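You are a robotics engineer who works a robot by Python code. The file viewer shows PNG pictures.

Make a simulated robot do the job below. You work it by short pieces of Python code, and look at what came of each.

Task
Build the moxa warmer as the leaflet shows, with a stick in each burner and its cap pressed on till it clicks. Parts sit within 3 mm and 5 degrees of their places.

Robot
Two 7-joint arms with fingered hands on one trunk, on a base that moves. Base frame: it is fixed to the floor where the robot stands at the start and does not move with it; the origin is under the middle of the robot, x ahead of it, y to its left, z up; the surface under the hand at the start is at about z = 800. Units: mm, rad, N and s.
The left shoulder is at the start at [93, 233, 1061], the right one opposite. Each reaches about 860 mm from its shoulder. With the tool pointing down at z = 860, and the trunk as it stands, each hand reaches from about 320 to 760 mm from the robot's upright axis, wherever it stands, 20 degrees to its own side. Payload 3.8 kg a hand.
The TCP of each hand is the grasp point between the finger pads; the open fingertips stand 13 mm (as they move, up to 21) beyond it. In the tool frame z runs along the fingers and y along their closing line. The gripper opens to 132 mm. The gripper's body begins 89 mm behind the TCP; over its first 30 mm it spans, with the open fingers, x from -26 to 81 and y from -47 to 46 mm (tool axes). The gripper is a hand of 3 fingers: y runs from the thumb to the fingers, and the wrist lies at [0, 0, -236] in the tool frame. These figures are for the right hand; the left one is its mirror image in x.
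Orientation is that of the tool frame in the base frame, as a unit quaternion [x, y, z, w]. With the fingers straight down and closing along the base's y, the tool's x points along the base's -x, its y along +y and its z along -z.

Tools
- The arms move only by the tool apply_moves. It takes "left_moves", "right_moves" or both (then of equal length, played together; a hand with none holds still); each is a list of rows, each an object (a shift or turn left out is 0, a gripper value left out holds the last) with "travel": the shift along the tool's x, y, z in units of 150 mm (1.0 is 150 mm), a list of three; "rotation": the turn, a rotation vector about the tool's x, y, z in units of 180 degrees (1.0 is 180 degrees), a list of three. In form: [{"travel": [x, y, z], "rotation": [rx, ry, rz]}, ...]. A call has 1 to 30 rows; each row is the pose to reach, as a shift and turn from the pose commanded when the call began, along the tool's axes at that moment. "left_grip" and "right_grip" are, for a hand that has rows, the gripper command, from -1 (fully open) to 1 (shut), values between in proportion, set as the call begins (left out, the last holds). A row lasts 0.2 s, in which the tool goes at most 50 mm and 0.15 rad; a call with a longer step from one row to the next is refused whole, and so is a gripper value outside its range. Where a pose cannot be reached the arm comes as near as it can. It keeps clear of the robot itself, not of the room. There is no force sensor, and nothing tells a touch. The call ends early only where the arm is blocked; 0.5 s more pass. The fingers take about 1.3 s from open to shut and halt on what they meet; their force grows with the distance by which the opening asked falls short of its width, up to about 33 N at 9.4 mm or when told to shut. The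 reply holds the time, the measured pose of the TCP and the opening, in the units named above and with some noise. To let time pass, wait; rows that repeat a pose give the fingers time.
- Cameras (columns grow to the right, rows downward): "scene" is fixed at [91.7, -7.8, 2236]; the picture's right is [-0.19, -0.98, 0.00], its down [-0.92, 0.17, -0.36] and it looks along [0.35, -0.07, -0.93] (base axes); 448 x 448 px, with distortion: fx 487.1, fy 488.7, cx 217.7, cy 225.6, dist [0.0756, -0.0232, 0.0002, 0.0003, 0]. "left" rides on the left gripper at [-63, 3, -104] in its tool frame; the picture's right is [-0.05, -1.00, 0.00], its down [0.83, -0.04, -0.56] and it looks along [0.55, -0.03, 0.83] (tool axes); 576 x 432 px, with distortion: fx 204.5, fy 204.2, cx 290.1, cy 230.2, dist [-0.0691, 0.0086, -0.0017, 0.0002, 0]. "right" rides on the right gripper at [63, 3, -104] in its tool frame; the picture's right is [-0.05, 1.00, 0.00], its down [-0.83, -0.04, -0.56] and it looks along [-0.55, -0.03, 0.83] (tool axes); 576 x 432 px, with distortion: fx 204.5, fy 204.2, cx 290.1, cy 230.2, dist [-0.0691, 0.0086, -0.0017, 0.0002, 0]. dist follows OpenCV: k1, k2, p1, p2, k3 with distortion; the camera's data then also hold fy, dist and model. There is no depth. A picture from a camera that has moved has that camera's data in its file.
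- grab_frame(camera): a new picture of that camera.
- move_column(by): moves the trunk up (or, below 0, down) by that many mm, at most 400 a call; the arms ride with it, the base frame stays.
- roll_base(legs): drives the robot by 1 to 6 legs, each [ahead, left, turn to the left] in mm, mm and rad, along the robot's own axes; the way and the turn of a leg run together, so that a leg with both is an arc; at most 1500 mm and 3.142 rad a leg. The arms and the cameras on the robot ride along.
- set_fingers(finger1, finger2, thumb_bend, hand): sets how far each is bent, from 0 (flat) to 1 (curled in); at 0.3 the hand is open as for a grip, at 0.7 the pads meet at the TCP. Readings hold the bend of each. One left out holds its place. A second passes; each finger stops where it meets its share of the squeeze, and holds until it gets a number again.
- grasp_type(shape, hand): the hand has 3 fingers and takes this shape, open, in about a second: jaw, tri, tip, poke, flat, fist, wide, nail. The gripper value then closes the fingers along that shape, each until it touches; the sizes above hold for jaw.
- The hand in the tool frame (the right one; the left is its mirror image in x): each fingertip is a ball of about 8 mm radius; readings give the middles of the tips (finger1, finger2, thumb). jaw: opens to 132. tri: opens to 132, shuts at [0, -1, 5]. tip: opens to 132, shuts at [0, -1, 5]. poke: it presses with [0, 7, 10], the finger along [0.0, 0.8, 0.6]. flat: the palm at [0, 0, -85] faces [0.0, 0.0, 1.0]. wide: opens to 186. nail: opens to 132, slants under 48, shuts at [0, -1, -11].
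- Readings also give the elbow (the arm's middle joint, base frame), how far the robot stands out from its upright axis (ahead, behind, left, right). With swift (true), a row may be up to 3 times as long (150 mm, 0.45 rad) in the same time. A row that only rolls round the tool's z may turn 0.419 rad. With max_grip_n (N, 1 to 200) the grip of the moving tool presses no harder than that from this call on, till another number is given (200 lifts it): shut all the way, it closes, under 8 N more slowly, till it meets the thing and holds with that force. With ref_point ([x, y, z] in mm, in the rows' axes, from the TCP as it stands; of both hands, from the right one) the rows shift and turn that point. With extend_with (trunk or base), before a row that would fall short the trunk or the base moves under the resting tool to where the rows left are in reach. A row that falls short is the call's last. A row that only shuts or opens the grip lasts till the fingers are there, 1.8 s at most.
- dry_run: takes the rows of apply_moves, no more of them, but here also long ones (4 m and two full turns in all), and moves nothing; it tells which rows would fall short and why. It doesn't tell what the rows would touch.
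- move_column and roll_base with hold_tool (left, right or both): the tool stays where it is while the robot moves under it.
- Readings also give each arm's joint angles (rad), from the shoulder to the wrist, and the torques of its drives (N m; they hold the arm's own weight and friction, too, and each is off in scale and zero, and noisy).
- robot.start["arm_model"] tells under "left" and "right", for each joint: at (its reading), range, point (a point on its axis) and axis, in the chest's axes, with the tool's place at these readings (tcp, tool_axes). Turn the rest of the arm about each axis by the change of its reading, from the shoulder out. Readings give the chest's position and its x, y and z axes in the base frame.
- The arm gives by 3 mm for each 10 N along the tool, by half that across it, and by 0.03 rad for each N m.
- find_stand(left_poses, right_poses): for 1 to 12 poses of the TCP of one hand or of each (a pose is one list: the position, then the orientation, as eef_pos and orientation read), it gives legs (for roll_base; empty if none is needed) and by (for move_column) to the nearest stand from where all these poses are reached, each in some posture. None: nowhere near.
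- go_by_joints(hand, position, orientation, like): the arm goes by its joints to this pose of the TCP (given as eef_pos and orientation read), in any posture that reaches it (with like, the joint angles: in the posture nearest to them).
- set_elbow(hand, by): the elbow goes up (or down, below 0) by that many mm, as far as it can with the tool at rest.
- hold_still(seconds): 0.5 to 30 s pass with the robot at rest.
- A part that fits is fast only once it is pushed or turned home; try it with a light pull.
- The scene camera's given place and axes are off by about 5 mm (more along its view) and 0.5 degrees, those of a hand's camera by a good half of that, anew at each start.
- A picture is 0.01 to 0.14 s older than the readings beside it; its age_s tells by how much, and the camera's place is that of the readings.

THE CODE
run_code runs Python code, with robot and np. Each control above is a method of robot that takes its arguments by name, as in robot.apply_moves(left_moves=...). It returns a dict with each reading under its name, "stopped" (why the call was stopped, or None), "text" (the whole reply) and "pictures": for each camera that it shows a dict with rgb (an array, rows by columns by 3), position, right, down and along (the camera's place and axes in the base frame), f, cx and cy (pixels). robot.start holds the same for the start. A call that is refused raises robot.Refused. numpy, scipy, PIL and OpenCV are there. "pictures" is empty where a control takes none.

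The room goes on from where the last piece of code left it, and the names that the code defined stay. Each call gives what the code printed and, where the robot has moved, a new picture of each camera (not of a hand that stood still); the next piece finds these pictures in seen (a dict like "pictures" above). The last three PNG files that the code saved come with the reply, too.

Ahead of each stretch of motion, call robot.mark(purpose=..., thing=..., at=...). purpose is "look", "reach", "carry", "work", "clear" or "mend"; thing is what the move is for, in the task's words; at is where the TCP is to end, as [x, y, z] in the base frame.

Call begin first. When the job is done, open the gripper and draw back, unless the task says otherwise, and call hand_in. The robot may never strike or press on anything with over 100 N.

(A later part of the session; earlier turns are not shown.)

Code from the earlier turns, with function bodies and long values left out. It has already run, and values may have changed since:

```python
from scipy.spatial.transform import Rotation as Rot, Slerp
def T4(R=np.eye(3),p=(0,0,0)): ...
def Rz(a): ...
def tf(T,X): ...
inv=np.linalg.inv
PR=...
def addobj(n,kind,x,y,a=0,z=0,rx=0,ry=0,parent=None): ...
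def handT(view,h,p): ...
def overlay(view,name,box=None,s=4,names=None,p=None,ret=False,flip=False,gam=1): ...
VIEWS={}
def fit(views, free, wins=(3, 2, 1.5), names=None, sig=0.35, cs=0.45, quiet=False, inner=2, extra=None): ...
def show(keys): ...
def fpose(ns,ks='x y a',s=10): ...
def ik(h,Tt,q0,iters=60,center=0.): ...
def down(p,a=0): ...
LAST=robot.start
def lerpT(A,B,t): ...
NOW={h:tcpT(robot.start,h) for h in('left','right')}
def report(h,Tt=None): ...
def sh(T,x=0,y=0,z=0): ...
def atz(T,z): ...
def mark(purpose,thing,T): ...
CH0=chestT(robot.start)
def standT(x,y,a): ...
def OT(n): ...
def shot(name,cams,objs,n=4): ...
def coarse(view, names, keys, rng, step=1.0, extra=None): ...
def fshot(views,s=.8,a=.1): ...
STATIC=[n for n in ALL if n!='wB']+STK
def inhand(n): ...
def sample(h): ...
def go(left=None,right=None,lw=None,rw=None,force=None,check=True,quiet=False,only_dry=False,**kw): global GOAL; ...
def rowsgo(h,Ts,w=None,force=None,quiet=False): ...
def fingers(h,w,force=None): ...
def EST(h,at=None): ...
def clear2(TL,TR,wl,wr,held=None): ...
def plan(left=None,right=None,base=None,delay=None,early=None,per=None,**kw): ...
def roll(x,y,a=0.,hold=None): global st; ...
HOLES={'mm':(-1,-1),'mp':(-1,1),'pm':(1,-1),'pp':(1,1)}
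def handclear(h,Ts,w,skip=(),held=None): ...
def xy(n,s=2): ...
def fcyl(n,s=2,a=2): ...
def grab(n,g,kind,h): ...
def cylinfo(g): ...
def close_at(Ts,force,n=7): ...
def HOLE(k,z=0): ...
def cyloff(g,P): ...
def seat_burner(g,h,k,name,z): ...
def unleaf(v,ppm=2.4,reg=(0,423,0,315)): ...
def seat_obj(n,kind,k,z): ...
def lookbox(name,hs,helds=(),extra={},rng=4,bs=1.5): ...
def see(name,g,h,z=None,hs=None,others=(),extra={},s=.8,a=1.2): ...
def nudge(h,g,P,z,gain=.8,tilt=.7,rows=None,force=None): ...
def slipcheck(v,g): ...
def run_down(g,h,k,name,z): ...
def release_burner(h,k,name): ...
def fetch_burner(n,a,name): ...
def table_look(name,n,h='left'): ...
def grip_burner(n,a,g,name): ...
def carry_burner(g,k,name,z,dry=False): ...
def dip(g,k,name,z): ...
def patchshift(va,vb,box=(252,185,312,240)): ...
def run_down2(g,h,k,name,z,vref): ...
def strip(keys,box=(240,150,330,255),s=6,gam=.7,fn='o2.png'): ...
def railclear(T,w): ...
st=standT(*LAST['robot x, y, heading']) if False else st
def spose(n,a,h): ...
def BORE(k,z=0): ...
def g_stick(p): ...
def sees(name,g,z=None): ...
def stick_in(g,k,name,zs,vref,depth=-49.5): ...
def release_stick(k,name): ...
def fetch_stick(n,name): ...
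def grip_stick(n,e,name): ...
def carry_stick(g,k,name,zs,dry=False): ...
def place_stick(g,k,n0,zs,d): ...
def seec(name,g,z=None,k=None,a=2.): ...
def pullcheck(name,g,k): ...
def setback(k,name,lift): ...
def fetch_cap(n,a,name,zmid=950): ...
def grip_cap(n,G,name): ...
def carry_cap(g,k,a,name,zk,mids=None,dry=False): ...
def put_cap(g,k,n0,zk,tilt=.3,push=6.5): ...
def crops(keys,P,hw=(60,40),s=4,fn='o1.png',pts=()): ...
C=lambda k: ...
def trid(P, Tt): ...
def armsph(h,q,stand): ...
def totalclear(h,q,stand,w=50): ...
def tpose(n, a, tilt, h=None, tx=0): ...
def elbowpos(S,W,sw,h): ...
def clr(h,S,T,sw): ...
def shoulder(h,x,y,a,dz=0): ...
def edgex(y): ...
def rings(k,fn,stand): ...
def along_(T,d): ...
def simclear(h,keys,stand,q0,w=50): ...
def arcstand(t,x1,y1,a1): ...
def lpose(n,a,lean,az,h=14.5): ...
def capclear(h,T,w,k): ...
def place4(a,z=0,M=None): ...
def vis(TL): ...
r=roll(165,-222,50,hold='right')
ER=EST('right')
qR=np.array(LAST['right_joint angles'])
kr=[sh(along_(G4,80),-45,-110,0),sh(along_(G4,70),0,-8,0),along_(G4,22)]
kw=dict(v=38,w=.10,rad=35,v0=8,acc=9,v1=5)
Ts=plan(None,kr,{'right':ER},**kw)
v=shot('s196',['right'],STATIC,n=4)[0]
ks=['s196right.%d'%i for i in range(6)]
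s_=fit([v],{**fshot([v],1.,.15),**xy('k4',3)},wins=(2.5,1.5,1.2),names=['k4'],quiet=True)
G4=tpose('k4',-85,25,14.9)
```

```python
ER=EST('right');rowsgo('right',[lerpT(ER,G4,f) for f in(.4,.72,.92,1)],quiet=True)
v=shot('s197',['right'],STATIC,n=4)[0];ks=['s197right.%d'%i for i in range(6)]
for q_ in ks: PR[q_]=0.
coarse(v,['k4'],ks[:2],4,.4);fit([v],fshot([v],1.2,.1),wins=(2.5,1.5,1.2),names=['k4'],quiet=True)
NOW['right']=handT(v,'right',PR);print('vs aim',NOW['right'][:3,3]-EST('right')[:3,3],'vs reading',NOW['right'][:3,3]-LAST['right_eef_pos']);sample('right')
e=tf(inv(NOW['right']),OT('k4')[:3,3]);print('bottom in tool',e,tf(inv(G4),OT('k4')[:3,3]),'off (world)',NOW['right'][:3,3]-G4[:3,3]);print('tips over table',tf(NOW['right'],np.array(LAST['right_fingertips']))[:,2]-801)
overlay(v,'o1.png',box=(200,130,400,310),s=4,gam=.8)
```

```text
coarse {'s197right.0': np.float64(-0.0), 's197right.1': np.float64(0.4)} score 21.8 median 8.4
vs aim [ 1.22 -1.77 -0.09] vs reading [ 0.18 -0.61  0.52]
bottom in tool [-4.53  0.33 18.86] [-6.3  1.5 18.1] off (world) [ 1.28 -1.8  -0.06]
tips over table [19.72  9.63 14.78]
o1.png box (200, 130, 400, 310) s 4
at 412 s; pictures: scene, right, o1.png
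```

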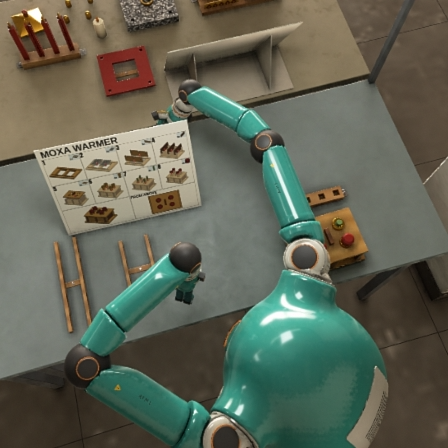

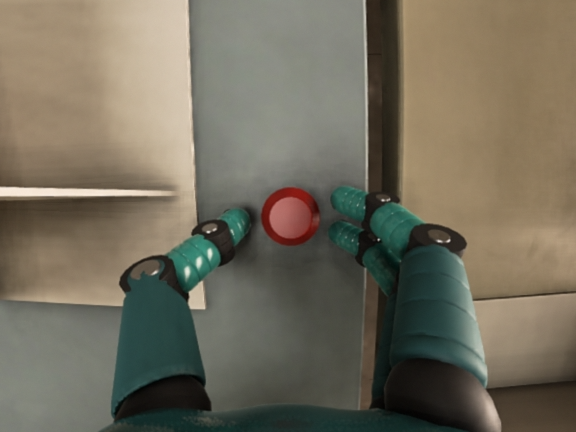

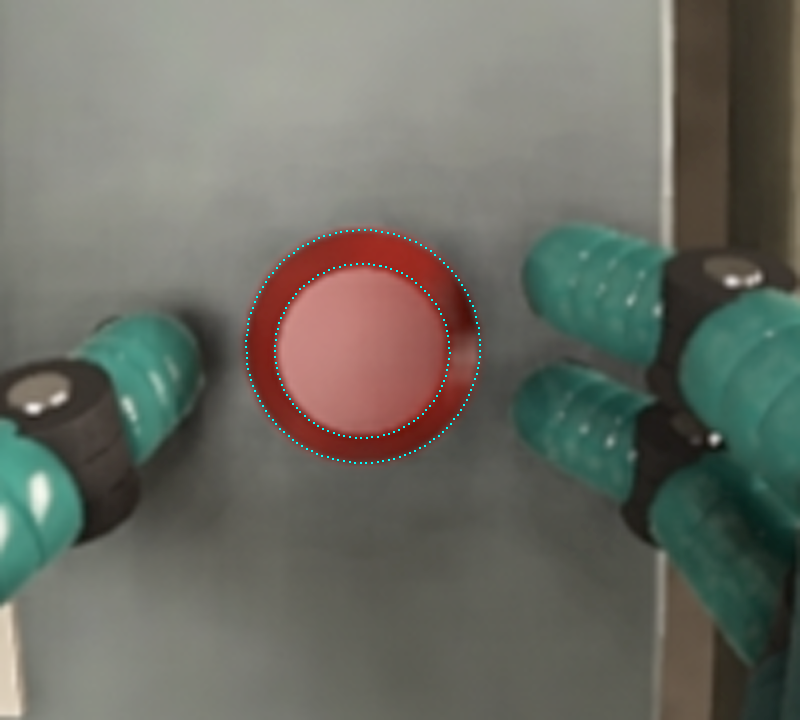

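```python
zt=NOW['right'].copy();d=(G4[:3,3]-zt[:3,3])*.7;d[2]=-.3
close_at({'right':sh(EST('right'),*d)},30,n=6);NOW['right']=sh(zt,*d)
grab('k4','gk4','cap','right');g='gk4';v=shot('s198',['right'],[g],n=4)[0]
fit([v],fcyl(g,1.5,1.),wins=(3,2,1.5),names=[g],quiet=True);cylinfo(g)
overlay(v,'o1.png',box=(230,160,350,270),s=6,gam=.7,names=[g]);print(inhand(g).round(3))
```

```text
t=413.3 right pos [957.   -6.6 818.6] w 26.7 tips [[11.8, 22.1, 3.7], [-12.1, 21.4, 4.7], [-0.3, -19.4, 2.7]] q [1.848, 1.295, -1.593, 0.745, 2.288, -1.161, 0.504] | err mm [-0.11  0.84 -1.14] deg [-0.08 -0.16  0.06]
gk4 bottom in tool [-6.52  2.16 16.71] axis [-24.28  -1.  ] deg
o1.png box (230, 160, 350, 270) s 6
[[-0.08  0.9   0.42 -6.52]
 [ 1.    0.08  0.02  2.17]
 [-0.02  0.42 -0.91 16.71]
 [ 0.    0.    0.    1.  ]]
at 413 s; pictures: scene, right, o1.png
```

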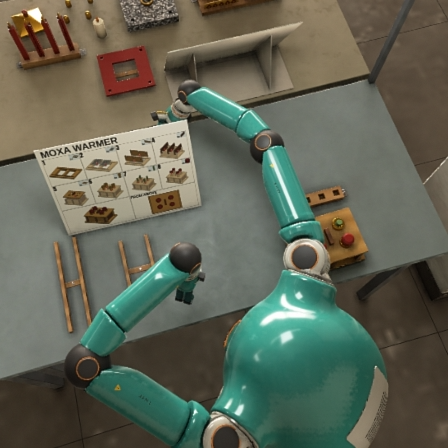

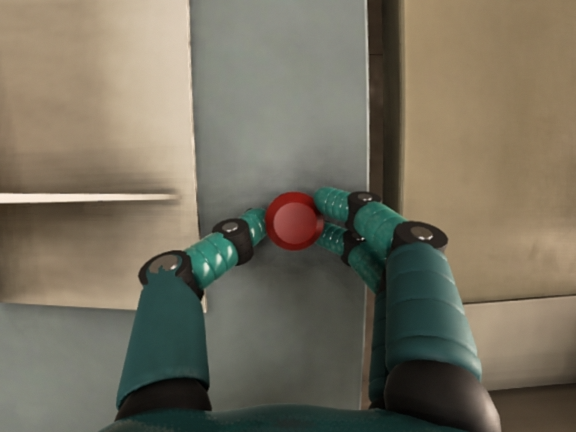

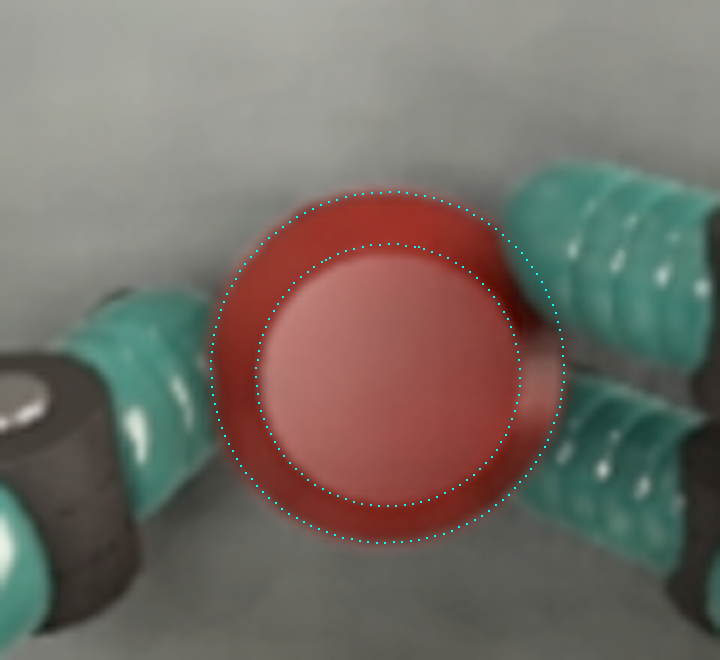

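```python
ER=EST('right');qR=np.array(LAST['right_joint angles'])
H2=T4(Rz(12)[:3,:3]@ER[:3,:3],(715,-255,945))
kr=[sh(along_(ER,60),0,-6,0),sh(along_(ER,85),-45,-110,0),H2]
kw=dict(v=38,w=.10,rad=30,v0=5,acc=8,v1=8)
q=simclear('right',[ER]+kr,st,qR,28)
Ts=plan(None,kr,{'right':ER},**kw);handclear('right',Ts['right'][1:],28,held=g)
r0=LAST['robot x, y, heading']
for t in np.linspace(0,1,5):
    S_=standT(r0[0],r0[1],50-40*t);q,e,m=ik('right',inv(S_@CH0)@H2,q,20);Lr=S_@inv(st)@NOW['left']
    print('err %.1f marg %.2f'%(e,m),q.round(2),Lr[:3,3].round(0),end=' ');clear2([Lr],[H2],42,28)
F4=standT(r0[0],r0[1],10);simclear('right',[H2,place4(-40,40,inhand(g)),place4(-40,0,inhand(g))],F4,q,28)
go(right=kr,only_dry=True,**kw)
```

```text
right [959. -39. 874.] err 0.0 marg 0.59 arm 50 hand 55 [ 1.96  1.43 -1.6   0.85  2.25 -1.25  0.54] elbow [ 723. -309. 1103.]
right [ 915. -153.  897.] err 0.0 marg 0.62 arm 85 hand 62 [ 1.97  1.85 -1.61  1.32  2.22 -1.21  0.59] elbow [ 688. -436. 1132.]
right [ 715. -255.  945.] err 0.0 marg 0.09 arm 151 hand 66 [ 2.05  2.47 -1.49  2.1   2.22 -1.34  0.64] elbow [ 552. -579. 1138.]
right clearance {}
err 0.0 marg 0.10 [ 2.05  2.47 -1.49  2.1   2.22 -1.34  0.64] [424. -10. 948.] hand-hand, hand-plate: [(303, 0)]
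err 0.0 marg 0.40 [ 2.05  2.16 -1.44  2.05  2.2  -1.29  0.71] [458. -59. 948.] hand-hand, hand-plate: [(246, 0)]
err 0.0 marg 0.56 [ 2.06  1.85 -1.39  1.95  2.17 -1.29  0.76] [ 483. -113.  948.] hand-hand, hand-plate: [(194, 0)]
err 0.0 marg 0.70 [ 2.09  1.54 -1.37  1.81  2.14 -1.31  0.76] [ 497. -170.  948.] hand-hand, hand-plate: [(154, 0)]
err 0.0 marg 0.67 [ 2.13  1.24 -1.36  1.63  2.13 -1.34  0.72] [ 502. -229.  948.] hand-hand, hand-plate: [(111, 0)]
right [ 534. -469.  953.] err 0.0 marg 0.36 arm 285 hand 178 [ 2.01  1.97 -1.29  2.15  2.35 -1.61 -0.01] elbow [ 392. -736. 1147.]
right [ 534. -469.  913.] err 0.0 marg 0.32 arm 468 hand 399 [ 1.95  1.97 -1.35  2.2   2.29 -1.5  -0.06] elbow [ 393. -737. 1145.]
15 every row is in reach
right fingertips at the last pose, as now bent (base frame): [[732.0, -236.0, 945.0], [737.0, -257.0, 935.0], [695.0, -260.0, 942.0]]
at 413 s; pictures: scene
```

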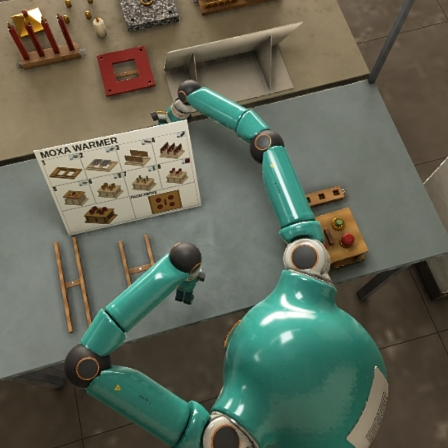

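```python
H2=T4(Rz(10)[:3,:3]@ER[:3,:3],(765,-250,945));kr[-1]=H2
simclear('right',[ER]+kr,st,qR,28)
mark('carry','cap',place4(-40,0,inhand(g)))
go(right=kr,**kw)
v=shot('s199',['right'],[g],n=4)[0];print(patchshift(VIEWS['s198r'],v,(270,195,318,245)))
if LAST['right_grip_width']>22:
    r0=LAST['robot x, y, heading'];r=roll(r0[0],r0[1],10,hold='right');print(r['stopped'])
```

```text
right [959. -39. 874.] err 0.0 marg 0.59 arm 50 hand 55 [ 1.96  1.43 -1.6   0.85  2.25 -1.25  0.54] elbow [ 723. -309. 1103.]
right [ 915. -153.  897.] err 0.0 marg 0.62 arm 85 hand 62 [ 1.97  1.85 -1.61  1.32  2.22 -1.21  0.59] elbow [ 688. -436. 1132.]
right [ 765. -250.  945.] err 0.0 marg 0.20 arm 153 hand 68 [ 2.04  2.36 -1.52  1.92  2.21 -1.35  0.59] elbow [ 582. -560. 1142.]
rows 13
t=416.3 right pos [ 766.3 -251.8  946.4] w 26.7 tips [[11.7, 20.6, 4.9], [-12.1, 21.4, 4.7], [-0.3, -19.4, 2.7]] q [2.033, 2.351, -1.529, 1.915, 2.215, -1.339, 0.581] | err mm [ 1.3 -1.8  1.4] deg [0.17 0.22 0.14]
(np.int64(1), np.int64(0), 0.8)
robot at [162.0, -223.5, 0.175] stands out [655.0, 280.0, 308.0, 474.0] chest [207.9, -217.3, 1049.6]
t=422.3 left pos [ 502.1 -225.4  948.9] w 42.0 tips [[-11.8, 28.7, 6.0], [12.6, 28.8, 4.6], [-0.4, -29.8, 3.7]] q [2.375, 0.611, -1.257, 1.943, -1.203, 1.569, 0.504]
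t=422.3 right pos [ 765.3 -249.   945.7] w 25.9 tips [[11.7, 20.6, 4.9], [-12.1, 21.4, 4.7], [0.1, -20.0, 4.0]] q [2.162, 1.131, -1.421, 1.374, 2.15, -1.381, 0.614]
None
at 422 s; pictures: scene, right, left
```

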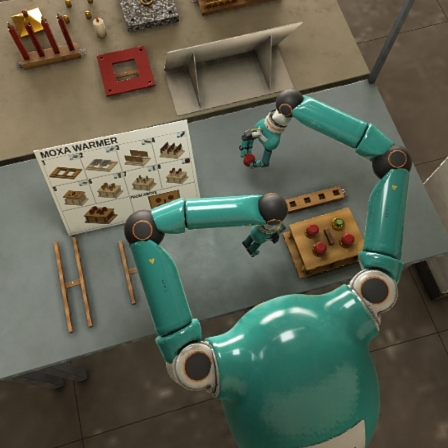

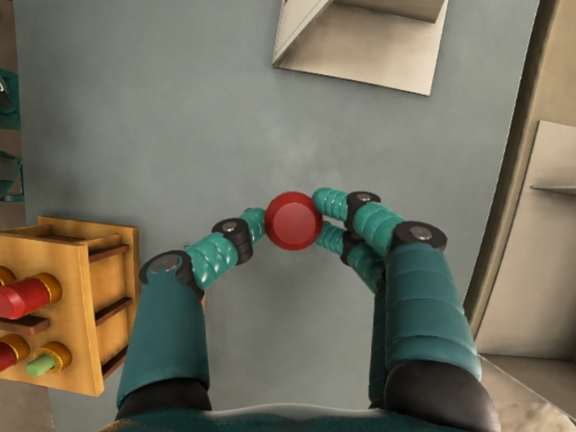

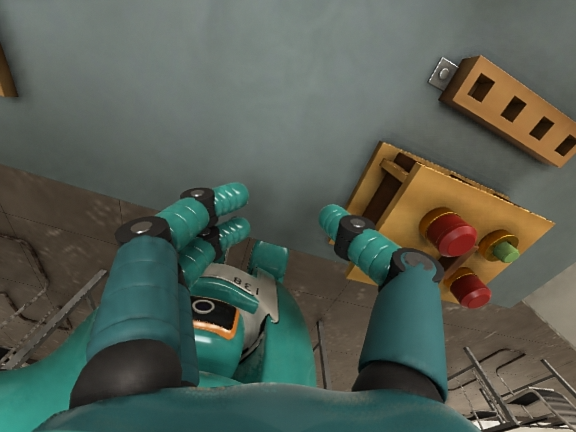

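```python
vs=lookbox('s200',['right','left'],helds=[g],bs=.5);sample('right');sample('left')
fit([vs[0]],{**fcyl(g,1.5,4.),g+'.z':(17.3,.6)},wins=(3,2,1.5,1.2),names=[g],quiet=True);cylinfo(g)
overlay(vs[0],'o1.png',box=(250,180,340,260),s=7,gam=.7,names=[g])
M=inhand(g)
def target4(g,a,z):
    M=inhand(g);R0=Rz(a+85)[:3,:3]@G4[:3,:3];ax=R0@M[:3,2];w=np.cross(ax,[0,0,1.])
    R=Rot.from_rotvec(w).as_matrix()@R0;return T4(R,BORE('mm',z)-R@M[:3,3])
AR=target4(g,-40,23);ER=EST('right')
kr=[atz(lerpT(ER,AR,.6),AR[2,3]+20),sh(AR,z=18),AR];kw=dict(v=40,w=.12,rad=20,v0=8,acc=9,v1=5)
Ts=plan(None,kr,{'right':ER},**kw);handclear('right',Ts['right'],28,held=g);clear2([NOW['left']]*len(Ts['right']),Ts['right'],42,28);print(capclear('right',target4(g,-40,-1),42,'mm'))
simclear('right',[ER]+kr+[target4(g,-40,-7)],st,LAST['right_joint angles'],28)
```

```text
right vs aim [2.13 1.25 0.01] vs reading [2.13 1.25 0.01]
left vs aim [-1.35 -0.43 -0.75] vs reading [-1.35 -0.43 -0.75]
base.x=501.57(0.12) base.y=-428.51(0.16) base.a=96.39(0.05)
{'rbase': 0.14, 'rW1': 0.14, 'rX2': 0.13, 'rX3': 0.17, 'rLID': 0.25, 'rBmm': 0.33, 'rSmm': 0.28, 'rCpm': 0.55, 'rgk4': 0.46, 'lbase': 0.17, 'lrack': 0.19, 'lX3': 0.22, 'lLID': 0.28, 'lBmm': 0.25, 'lSmm': 0.35, 'lCmp': 0.39, 'lCpm': 0.4}
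gk4 bottom in tool [-6.16  0.7  17.68] axis [-20.59  -3.93] deg
o1.png box (250, 180, 340, 260) s 7
right clearance {'LID': 27, 'Bmm': 23, 'Smm': 11, 'Cmp': 18}
hand-hand, hand-plate: [(156, 0), (145, 0), (133, 0), (124, 0), (123, 0), (118, 0), (118, 0), (128, 0), (140, 0), (149, 0), (155, 0), (156, 0)]
14.376134648419182
right [ 627. -380.  957.] err 0.0 marg 0.54 arm 262 hand 158 [ 2.11  1.66 -1.34  1.96  2.24 -1.47  0.32] elbow [ 482. -687. 1145.]
right [ 534. -468.  955.] err 0.0 marg 0.30 arm 410 hand 320 [ 2.09  2.03 -1.33  2.21  2.31 -1.57 -0.03] elbow [ 373. -739. 1147.]
right [ 534. -468.  937.] err 0.0 marg 0.28 arm 486 hand 407 [ 2.06  2.03 -1.37  2.24  2.28 -1.52 -0.05] elbow [ 372. -739. 1147.]
right [ 534. -468.  907.] err 0.0 marg 0.25 arm 478 hand 399 [ 2.01  2.03 -1.42  2.27  2.22 -1.43 -0.08] elbow [ 373. -739. 1145.]
at 422 s; pictures: o1.png
```

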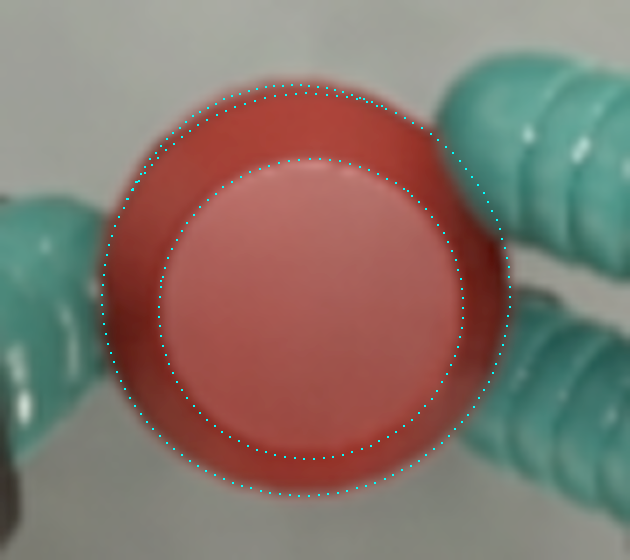

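```python
mark('carry','cap',target4(g,-40,0));go(right=kr,**kw)
g,v=see('s201',g,'right',None,hs=['right','left'],extra={'Bmm.x':(None,.4),'Bmm.y':(None,.4)},s=1.,a=3.);sample('right');sample('left');d=cyloff(g,BORE('mm'))
overlay(v,'o1.png',box=(240,170,350,275),s=6,gam=.7);overlay(VIEWS['s201l'],'o2.png',box=(470,215,560,295),s=10,gam=.8)
```

```text
rows 12
t=425.0 right pos [ 533.1 -470.8  935.9] w 26.4 tips [[12.8, 20.1, 3.6], [-12.7, 20.3, 4.4], [0.1, -20.0, 4.0]] q [1.995, 2.035, -1.304, 2.232, 2.286, -1.515, -0.058] | err mm [-0.99 -2.97 -0.73] deg [-0.16  0.2   0.17]
right vs aim [-0.6  -2.77 -0.24] fit {'rLID': 0.14, 'r01g': 0.44, 'lLID': 0.25, 'l01g': 0.33} base [np.float64(501.84), np.float64(-428.6), np.float64(96.4)]
s201g bottom in tool [-5.35  0.71 16.87] axis [-19.03  -2.82] deg
s201g bottom vs goal [-1.37 -2.46 23.8 ] tilt deg [ 0.71 -1.87]
o1.png box (240, 170, 350, 275) s 6
o2.png box (470, 215, 560, 295) s 10
at 425 s; pictures: scene, right, o1.png, o2.png
```

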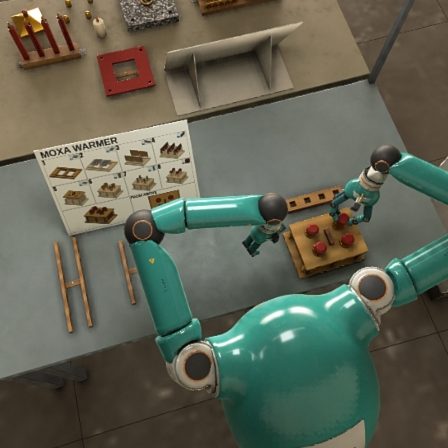

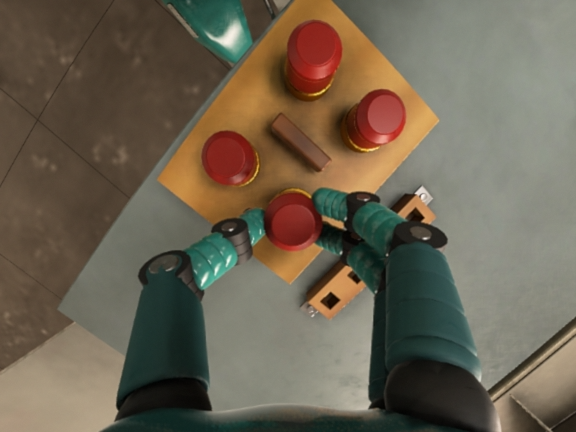

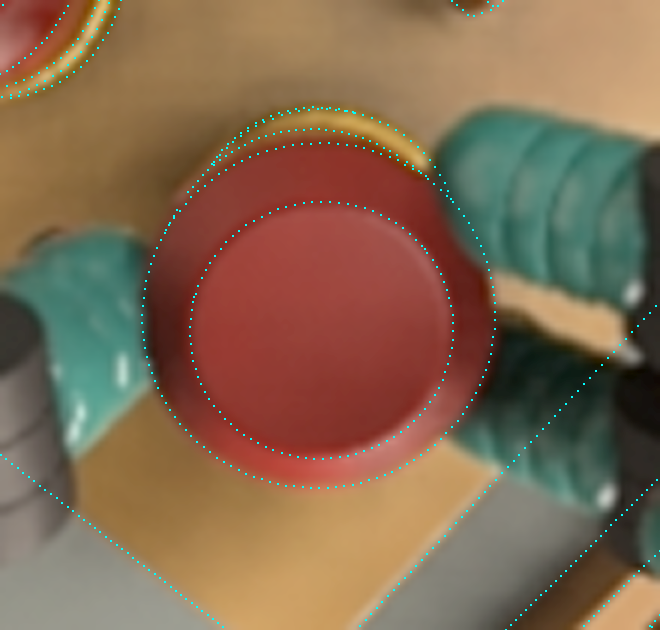

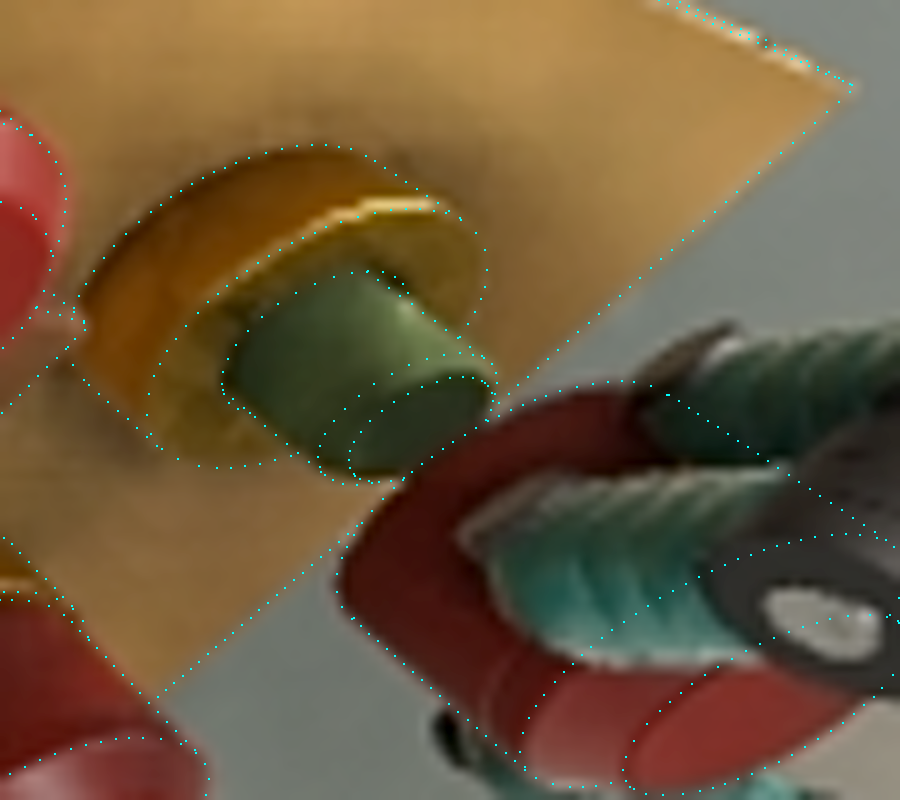

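```python
print(tf(inv(inhand(g)),np.array(LAST['right_fingertips'])).round(1))
def see4(name,g,z=None,a=1.5):
    g,v=see(name,g,'right',z,hs=['right','left'],s=.8,a=a);return g,v
nudge('right',g,BORE('mm'),None,gain=.7,tilt=.7,rows=[20,16.5])
g,v=see4('s202',g);sample('right');d=cyloff(g,BORE('mm'))
if np.hypot(*d[:2])<1.8:
    nudge('right',g,BORE('mm'),None,gain=.6,tilt=.5,rows=[14.5,11.5,8,5])
    g,v=see4('s203',g);sample('right');d=cyloff(g,BORE('mm'))
overlay(v,'o1.png',box=(240,170,350,275),s=6,gam=.7);overlay(VIEWS[v['shot']+'l'],'o2.png',box=(470,215,560,295),s=10,gam=.8)
```

```text
[[ 17.5  14.   19.5]
 [ 19.8  -9.7  10.3]
 [-21.4  -0.7  12.9]]
right vs aim [ 0.92  0.38 -0.52] fit {'rLID': 0.19, 'r02g': 0.31, 'lLID': 0.27, 'l02g': 0.26} base [np.float64(501.84), np.float64(-428.62), np.float64(96.43)]
s202g bottom in tool [-4.78  0.74 16.83] axis [-17.75  -2.7 ] deg
s202g bottom vs goal [ 0.2   0.07 16.25] tilt deg [ 0.93 -1.67]
right vs aim [-0.63  2.32  1.12] fit {'rLID': 0.19, 'r03g': 0.38, 'lLID': 0.28, 'l03g': 0.31} base [np.float64(501.8), np.float64(-428.63), np.float64(96.43)]
s203g bottom in tool [-4.88  0.82 16.81] axis [-17.87  -2.46] deg
s203g bottom vs goal [-0.5   2.35  6.15] tilt deg [ 0.34 -0.94]
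o1.png box (240, 170, 350, 275) s 6
o2.png box (470, 215, 560, 295) s 10
at 427 s; pictures: scene, right, o1.png, o2.png
```

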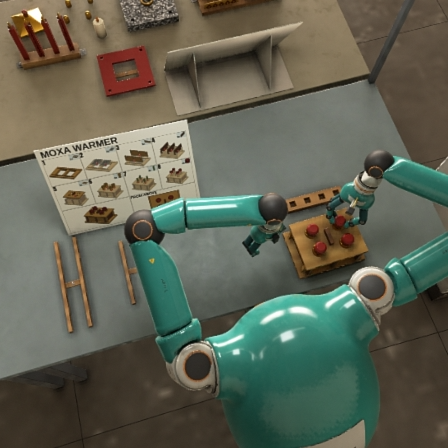

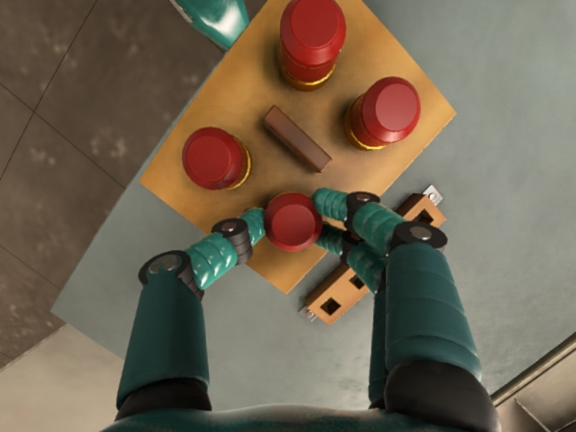

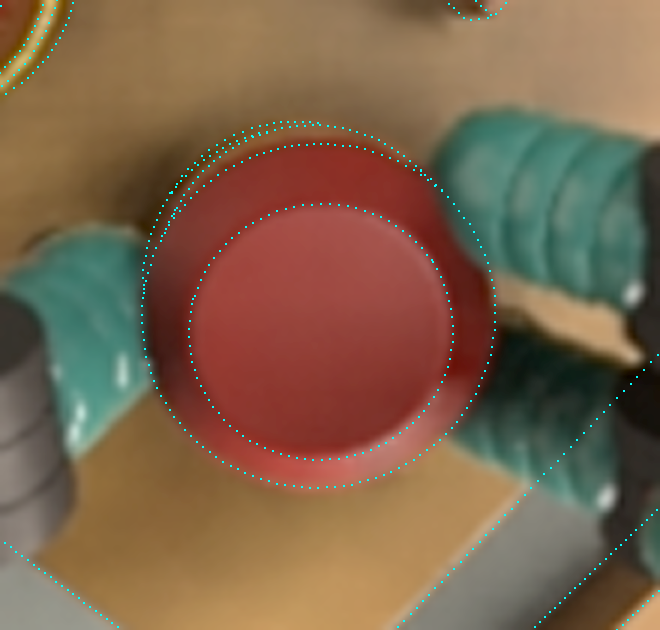

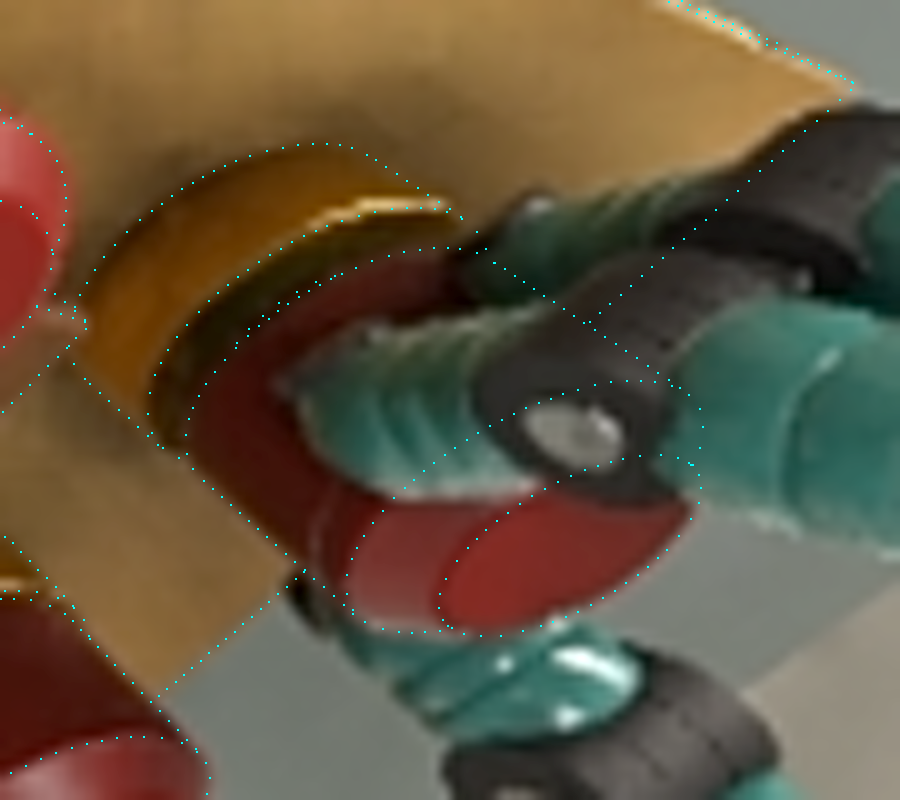

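```python
nudge('right',g,BORE('mm'),None,gain=.6,tilt=0,rows=[3.8,1.8])
g,v=see4('s204',g);sample('right');d=cyloff(g,BORE('mm'))
overlay(VIEWS[v['shot']+'l'],'o2.png',box=(470,215,560,295),s=8,gam=.8)
```

```text
right vs aim [ 0.9  -0.15  0.02] fit {'rLID': 0.18, 'r04g': 0.37, 'lLID': 0.24, 'l04g': 0.26} base [np.float64(501.87), np.float64(-428.66), np.float64(96.4)]
s204g bottom in tool [-4.54  0.59 16.89] axis [-17.32  -2.98] deg
s204g bottom vs goal [0.3  0.6  1.73] tilt deg [ 1.06 -0.91]
o2.png box (470, 215, 560, 295) s 8
at 428 s; pictures: scene, right, o2.png
```

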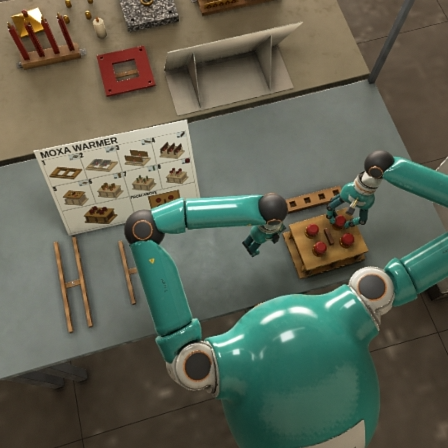

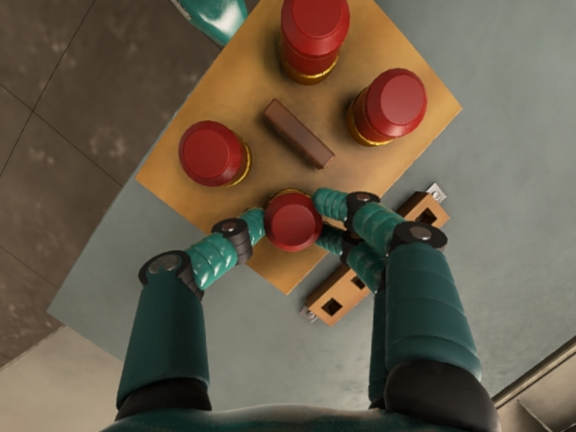

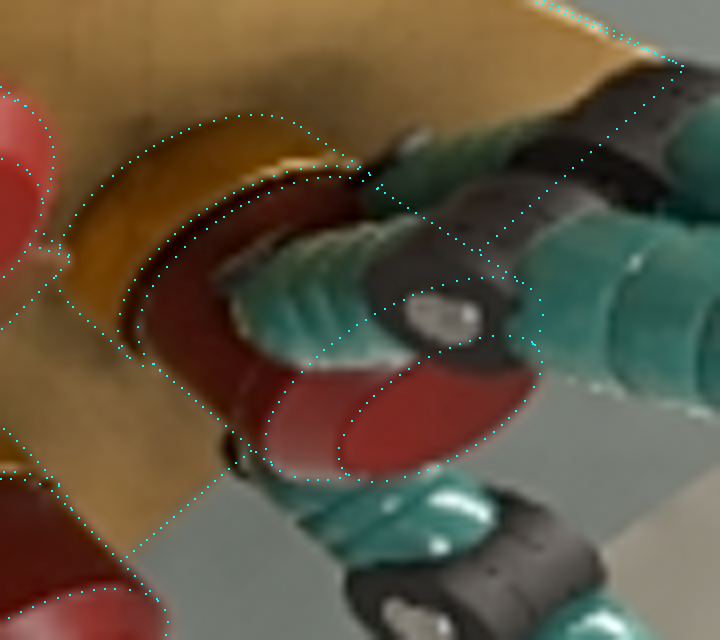

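```python
mark('work','cap',sh(NOW['right'],z=-2))
nudge('right',g,BORE('mm'),None,gain=.6,tilt=.3,rows=[0,-2.5,-5,-6.5,-6.5])
g2,v=see4('s205',g,a=2);d=cyloff(g2,BORE('mm'));report('right')
overlay(VIEWS['s205l'],'o2.png',box=(470,215,560,295),s=8,gam=.8);overlay(v,'o1.png',box=(240,170,350,275),s=6,gam=.7)
```

```text
right vs aim [-0.58  0.3   5.19] fit {'rLID': 0.18, 'r05g': 0.26, 'lLID': 0.26, 'l05g': 0.49} base [np.float64(501.77), np.float64(-428.47), np.float64(96.37)]
s205g bottom in tool [-4.62  0.69 15.7 ] axis [-17.04  -4.35] deg
s205g bottom vs goal [ 0.01 -0.03 -0.28] tilt deg [1.45 0.07]
t=428.7 right pos [ 534.2 -467.6  910.1] w 27.2 tips [[12.8, 20.1, 3.6], [-12.7, 20.3, 4.4], [0.3, -19.4, 3.3]] q [1.95, 2.023, -1.318, 2.285, 2.201, -1.443, -0.031]
o2.png box (470, 215, 560, 295) s 8
o1.png box (240, 170, 350, 275) s 6
at 429 s; pictures: scene, right, o2.png, o1.png
```

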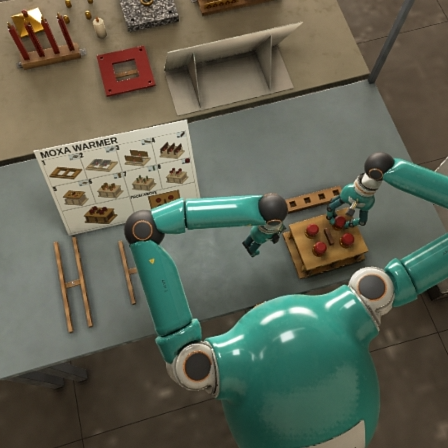

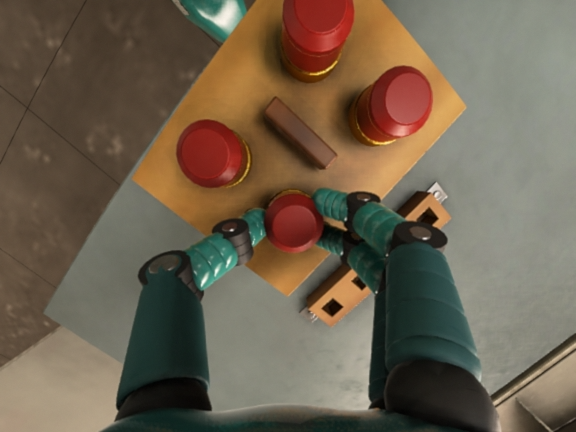

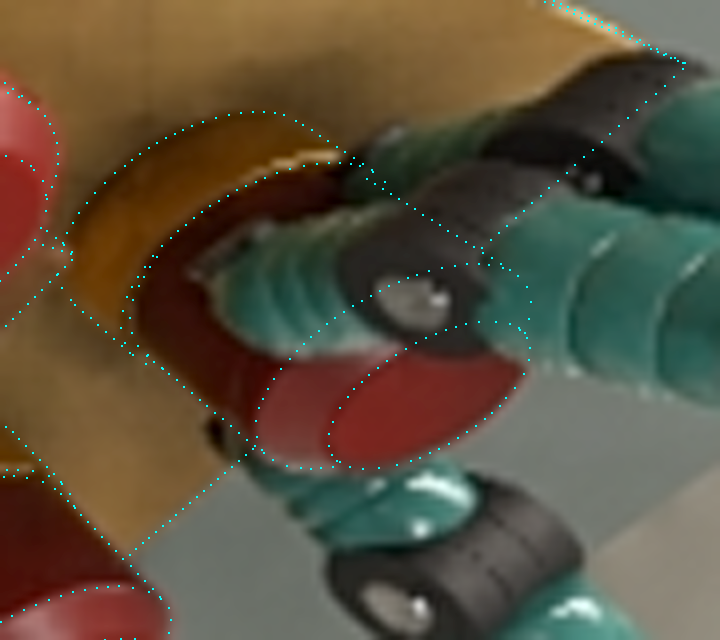

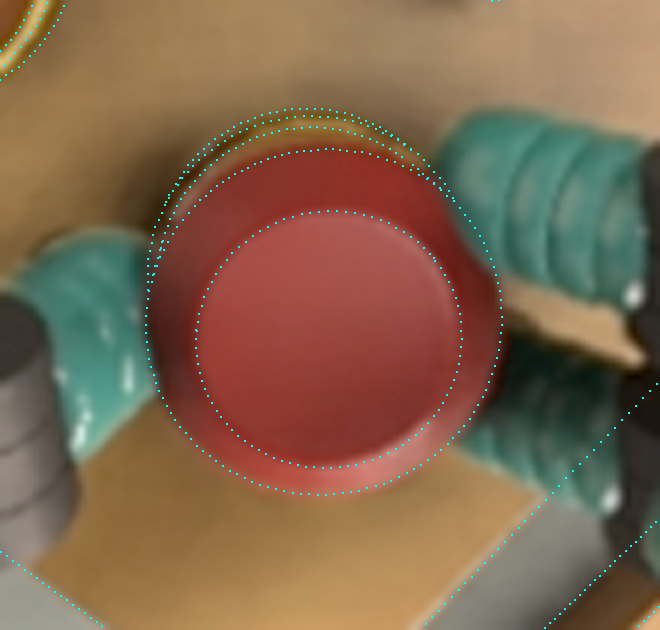

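```python
E1=EST('right');dz=NOW['right'][2,3]-E1[2,3]
mark('work','cap',sh(NOW['right'],z=5))
rowsgo('right',[sh(E1,z=x) for x in(dz,dz+3.5,dz+6)],quiet=True)
g3=pullcheck('s206',g2,'mm');print('right vs aim',NOW['right'][:3,3]-EST('right')[:3,3])
strip(['s204l','s205l','s206l'],box=(470,215,535,280),s=8,gam=.6,fn='o1.png')
```

```text
coarse {'Bmm.z': np.float64(1.8)} score 17.7 median 9.8
left burner lifted 4.8
coarse {'Bmm.z': np.float64(5.0)} score 11.0 median 10.3
right burner lifted 8.0
cap over the seated collar 4.7 vs aim [-0.2  0.   1. ]
right vs aim [-0.89  0.52 -0.05]
at 430 s; pictures: scene, right, o1.png
```

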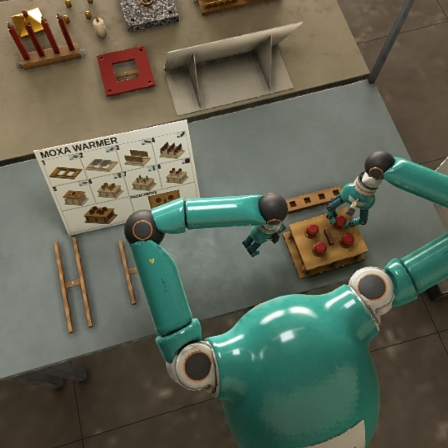

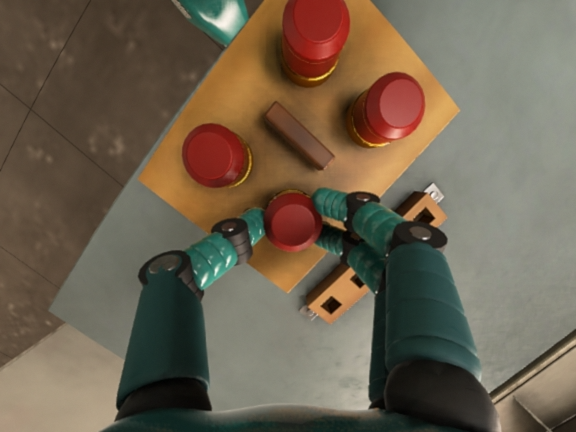

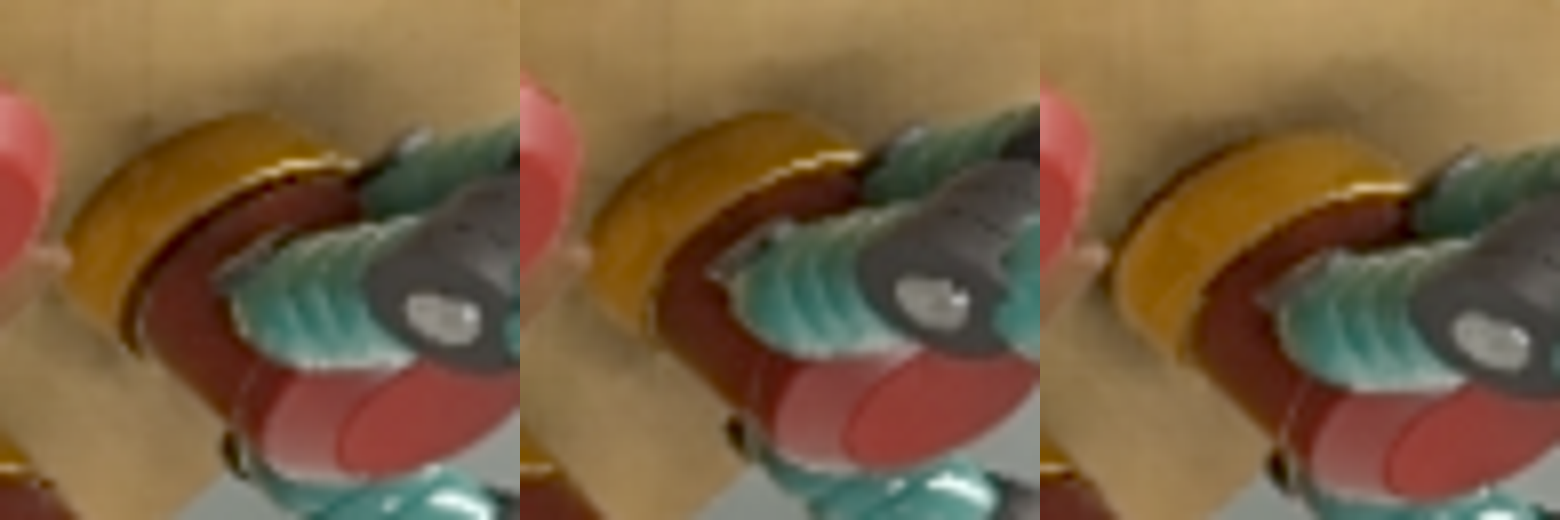

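```python
E=EST('right');rowsgo('right',[sh(E,z=-5.2*f) for f in(.55,1)],quiet=True)
END=sh(along_(NOW['right'],60),75,-65,25)
mark('clear','cap',END);fingers('right',43)
n='Cmm';addobj(n,'cap',0,0,z=PR['uh'],parent='Bmm');STATIC.append(n);STATIC.remove('Smm')
ex={n+'.x':(0,1),n+'.y':(0,1),n+'.z':(None,1.5),'Bmm.x':(None,.6),'Bmm.y':(None,.6),'Bmm.z':(None,1.5)}
vs=lookbox('s207',['right','left'],extra=ex,bs=.6);sample('right')
overlay(vs[1],'o2.png',box=(410,190,560,320),s=6,gam=.8)
ER=EST('right');kr=[along_(ER,50),END];kw=dict(v=36,w=.1,rad=18,v0=6,acc=9,v1=8)
Ts=plan(None,kr,{'right':ER},**kw);handclear('right',Ts['right'],43);print(END[:3,3]);simclear('right',[ER]+kr,st,LAST['right_joint angles'],43)
```

```text
t=431.5 right pos [ 533.2 -467.4  912.7] w 43.3 tips [[11.2, 29.3, 5.3], [-11.7, 30.4, 5.1], [0.1, -30.4, 4.6]] q [1.948, 2.021, -1.309, 2.283, 2.208, -1.449, -0.028]
right vs aim [-0.7   0.43  0.57] vs reading [ 1.21  0.02 -0.31]
left vs aim [-0.11 -0.03  0.06] vs reading [-1.05 -0.67 -0.65]
base.x=501.76(0.10) base.y=-428.51(0.14) base.a=96.42(0.04) Cmm.x=0.02(0.20) Cmm.y=0.13(0.26) Cmm.z=56.95(0.38) Bmm.x=-41.18(0.19) Bmm.y=-28.46(0.25) Bmm.z=-44.70(0.36)
{'rrack': 0.17, 'rLID': 0.18, 'rBmp': 0.25, 'rBpm': 0.26, 'rBpp': 0.43, 'rCmp': 0.27, 'rCpp': 0.54, 'rCpm': 0.19, 'rCmm': 0.41, 'lbase': 0.22, 'lrack': 0.18, 'lX3': 0.27, 'lLID': 0.26, 'lCmp': 0.36, 'lCpm': 0.43, 'lCmm': 0.32}
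o2.png box (410, 190, 560, 320) s 6
right clearance {'LID': 22, 'Bmm': 16, 'Bmp': 24, 'Cmp': 17, 'Cmm': 3}
[ 621.08 -547.18  994.48]
right [ 545. -480.  960.] err 0.0 marg 0.28 arm 484 hand 404 [ 2.02  2.02 -1.24  2.18  2.29 -1.6  -0.04] elbow [ 375. -737. 1150.]
right [ 621. -547.  994.] err 0.0 marg 0.18 arm 502 hand 422 [ 2.02  1.92 -1.23  1.76  2.22 -1.83 -0.28] elbow [ 408. -727. 1148.]
at 432 s; pictures: scene, right, o2.png
```

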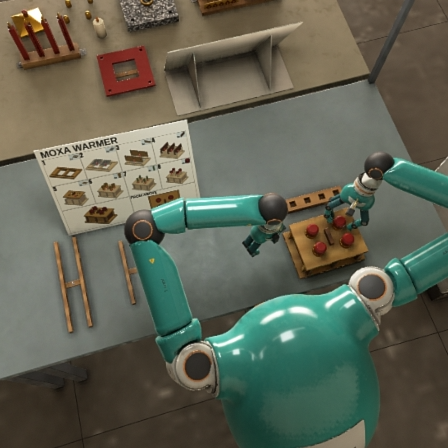

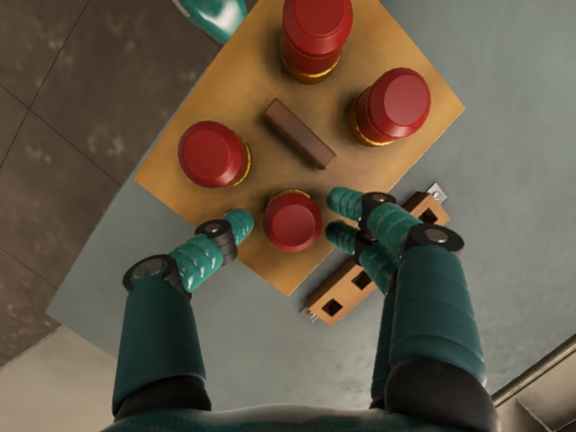

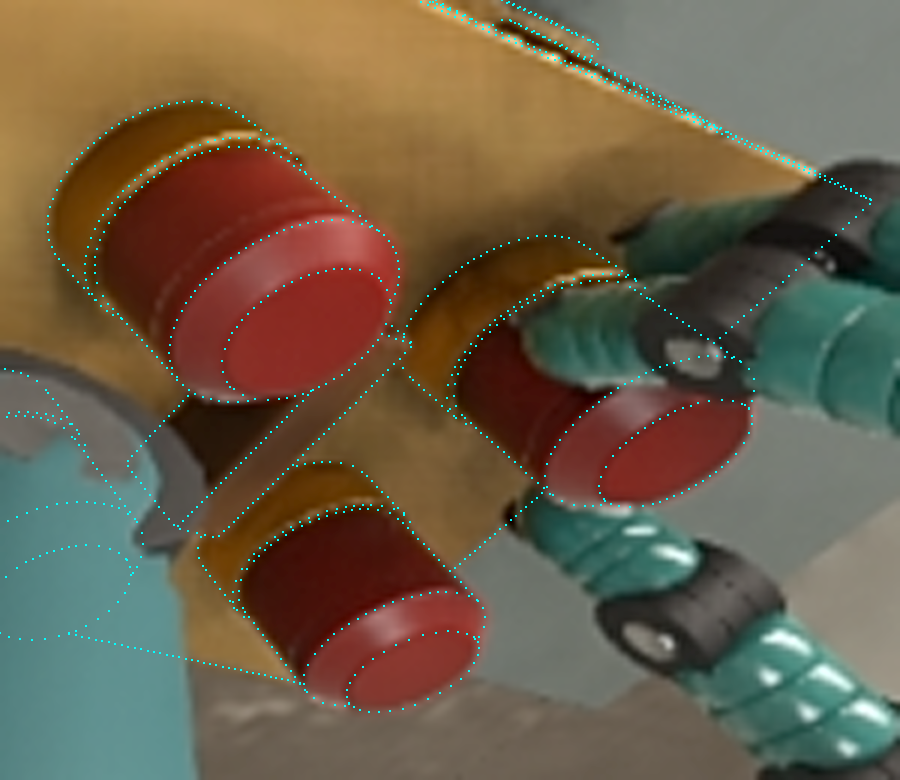

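```python
END=lerpT(T4(ER[:3,:3],(645,-565,1000)),down((645,-565,1000),-40),.5)
kr=[sh(ER,7,-6,48),END]
Ts=plan(None,kr,{'right':ER},**kw);handclear('right',Ts['right'],43);simclear('right',[ER]+kr,st,LAST['right_joint angles'],43)
mark('clear','cap',END);go(right=kr,**kw)
vs=lookbox('s208',['right','left'],bs=.6)
fr={**fshot(vs,1.5,.15),**fpose(['base'],s=.6)}
for k in HOLES: fr.update({'B'+k+'.x':(None,1.5),'B'+k+'.y':(None,1.5),'B'+k+'.z':(None,1.5),'C'+k+'.x':(0,1.5),'C'+k+'.y':(0,1.5),'C'+k+'.z':(None,1.5)})
fr.update({'LID.'+q_:(None,1.5) for q_ in('x','y','z','a','rx','ry')})
s_=fit(vs,fr,wins=(2.5,1.5,1.2),quiet=True);show([k for k in fr if not k.startswith('s2')])
for k in HOLES: print(k,'cap top over table',round(tf(OT('C'+k),[0,0,PR['ph']])[2]-801,1))
overlay(vs[0],'o1.png',box=(130,0,460,230),s=4,gam=.8);overlay(vs[1],'o2.png',box=(330,120,576,330),s=5,gam=.8)
```

```text
right clearance {'LID': 21, 'Bmm': 16, 'Bmp': 23, 'Cmp': 16, 'Cmm': 4}
right [ 541. -474.  960.] err 0.0 marg 0.27 arm 482 hand 402 [ 2.02  2.02 -1.23  2.2   2.29 -1.6  -0.02] elbow [ 377. -737. 1150.]
right [ 645. -565. 1000.] err 0.0 marg 0.16 arm 497 hand 418 [ 2.04  1.89 -1.19  1.75  2.07 -1.85 -0.27] elbow [ 415. -724. 1149.]
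rows 8
t=433.6 right pos [ 643.5 -565.2  998.3] w 43.3 tips [[11.8, 29.7, 4.7], [-11.9, 29.1, 6.4], [0.1, -30.4, 4.6]] q [1.99, 1.892, -1.148, 1.758, 2.065, -1.847, -0.262] | err mm [-1.5 -0.2 -1.7] deg [-0.36  0.18 -0.08]
right vs aim [-1.42 -0.33 -1.85] vs reading [ 0.08 -0.13 -0.15]
left vs aim [-0.21  0.09  0.01] vs reading [-1.14 -0.54 -0.71]
base.x=501.60(0.10) base.y=-428.43(0.14) base.a=96.40(0.05)
{'rbase': 0.43, 'rrack': 0.13, 'rLID': 0.56, 'lbase': 0.18, 'lrack': 0.2, 'lX3': 0.22, 'lLID': 0.26, 'lBpm': 0.34, 'lCmp': 0.38, 'lCpm': 0.39, 'lCmm': 0.25}
base.x=501.45(0.12) base.y=-428.61(0.16) base.a=96.45(0.07) Bmm.x=-40.95(0.31) Bmm.y=-28.09(0.24) Bmm.z=-44.48(0.34) Cmm.x=0.11(0.35) Cmm.y=-0.02(0.24) Cmm.z=56.70(0.32) Bmp.x=-42.07(1.04) Bmp.y=29.04(0.50) Bmp.z=-44.32(0.73) Cmp.x=0.02(1.14) Cmp.y=-0.08(0.55) Cmp.z=56.20(0.67) Bpm.x=42.86(0.79) Bpm.y=-28.29(0.36) Bpm.z=-44.77(0.87) Cpm.x=0.16(0.91) Cpm.y=0.17(0.36) Cpm.z=57.05(0.85) Bpp.x=42.05(1.26) Bpp.y=29.02(0.86) Bpp.z=-43.58(1.12) Cpp.x=0.02(1.48) Cpp.y=0.02(1.40) Cpp.z=56.71(1.45) LID.x=0.83(0.26) LID.y=-0.80(0.20) LID.z=81.69(0.29) LID.a=0.13(0.13) LID.rx=0.02(0.19) LID.ry=0.06(0.11)
mm cap top over table 120.0
mp cap top over table 119.7
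pm cap top over table 120.0
pp cap top over table 120.8
o1.png box (130, 0, 460, 230) s 4
o2.png box (330, 120, 576, 330) s 5
at 434 s; pictures: scene, right, o1.png, o2.png
```

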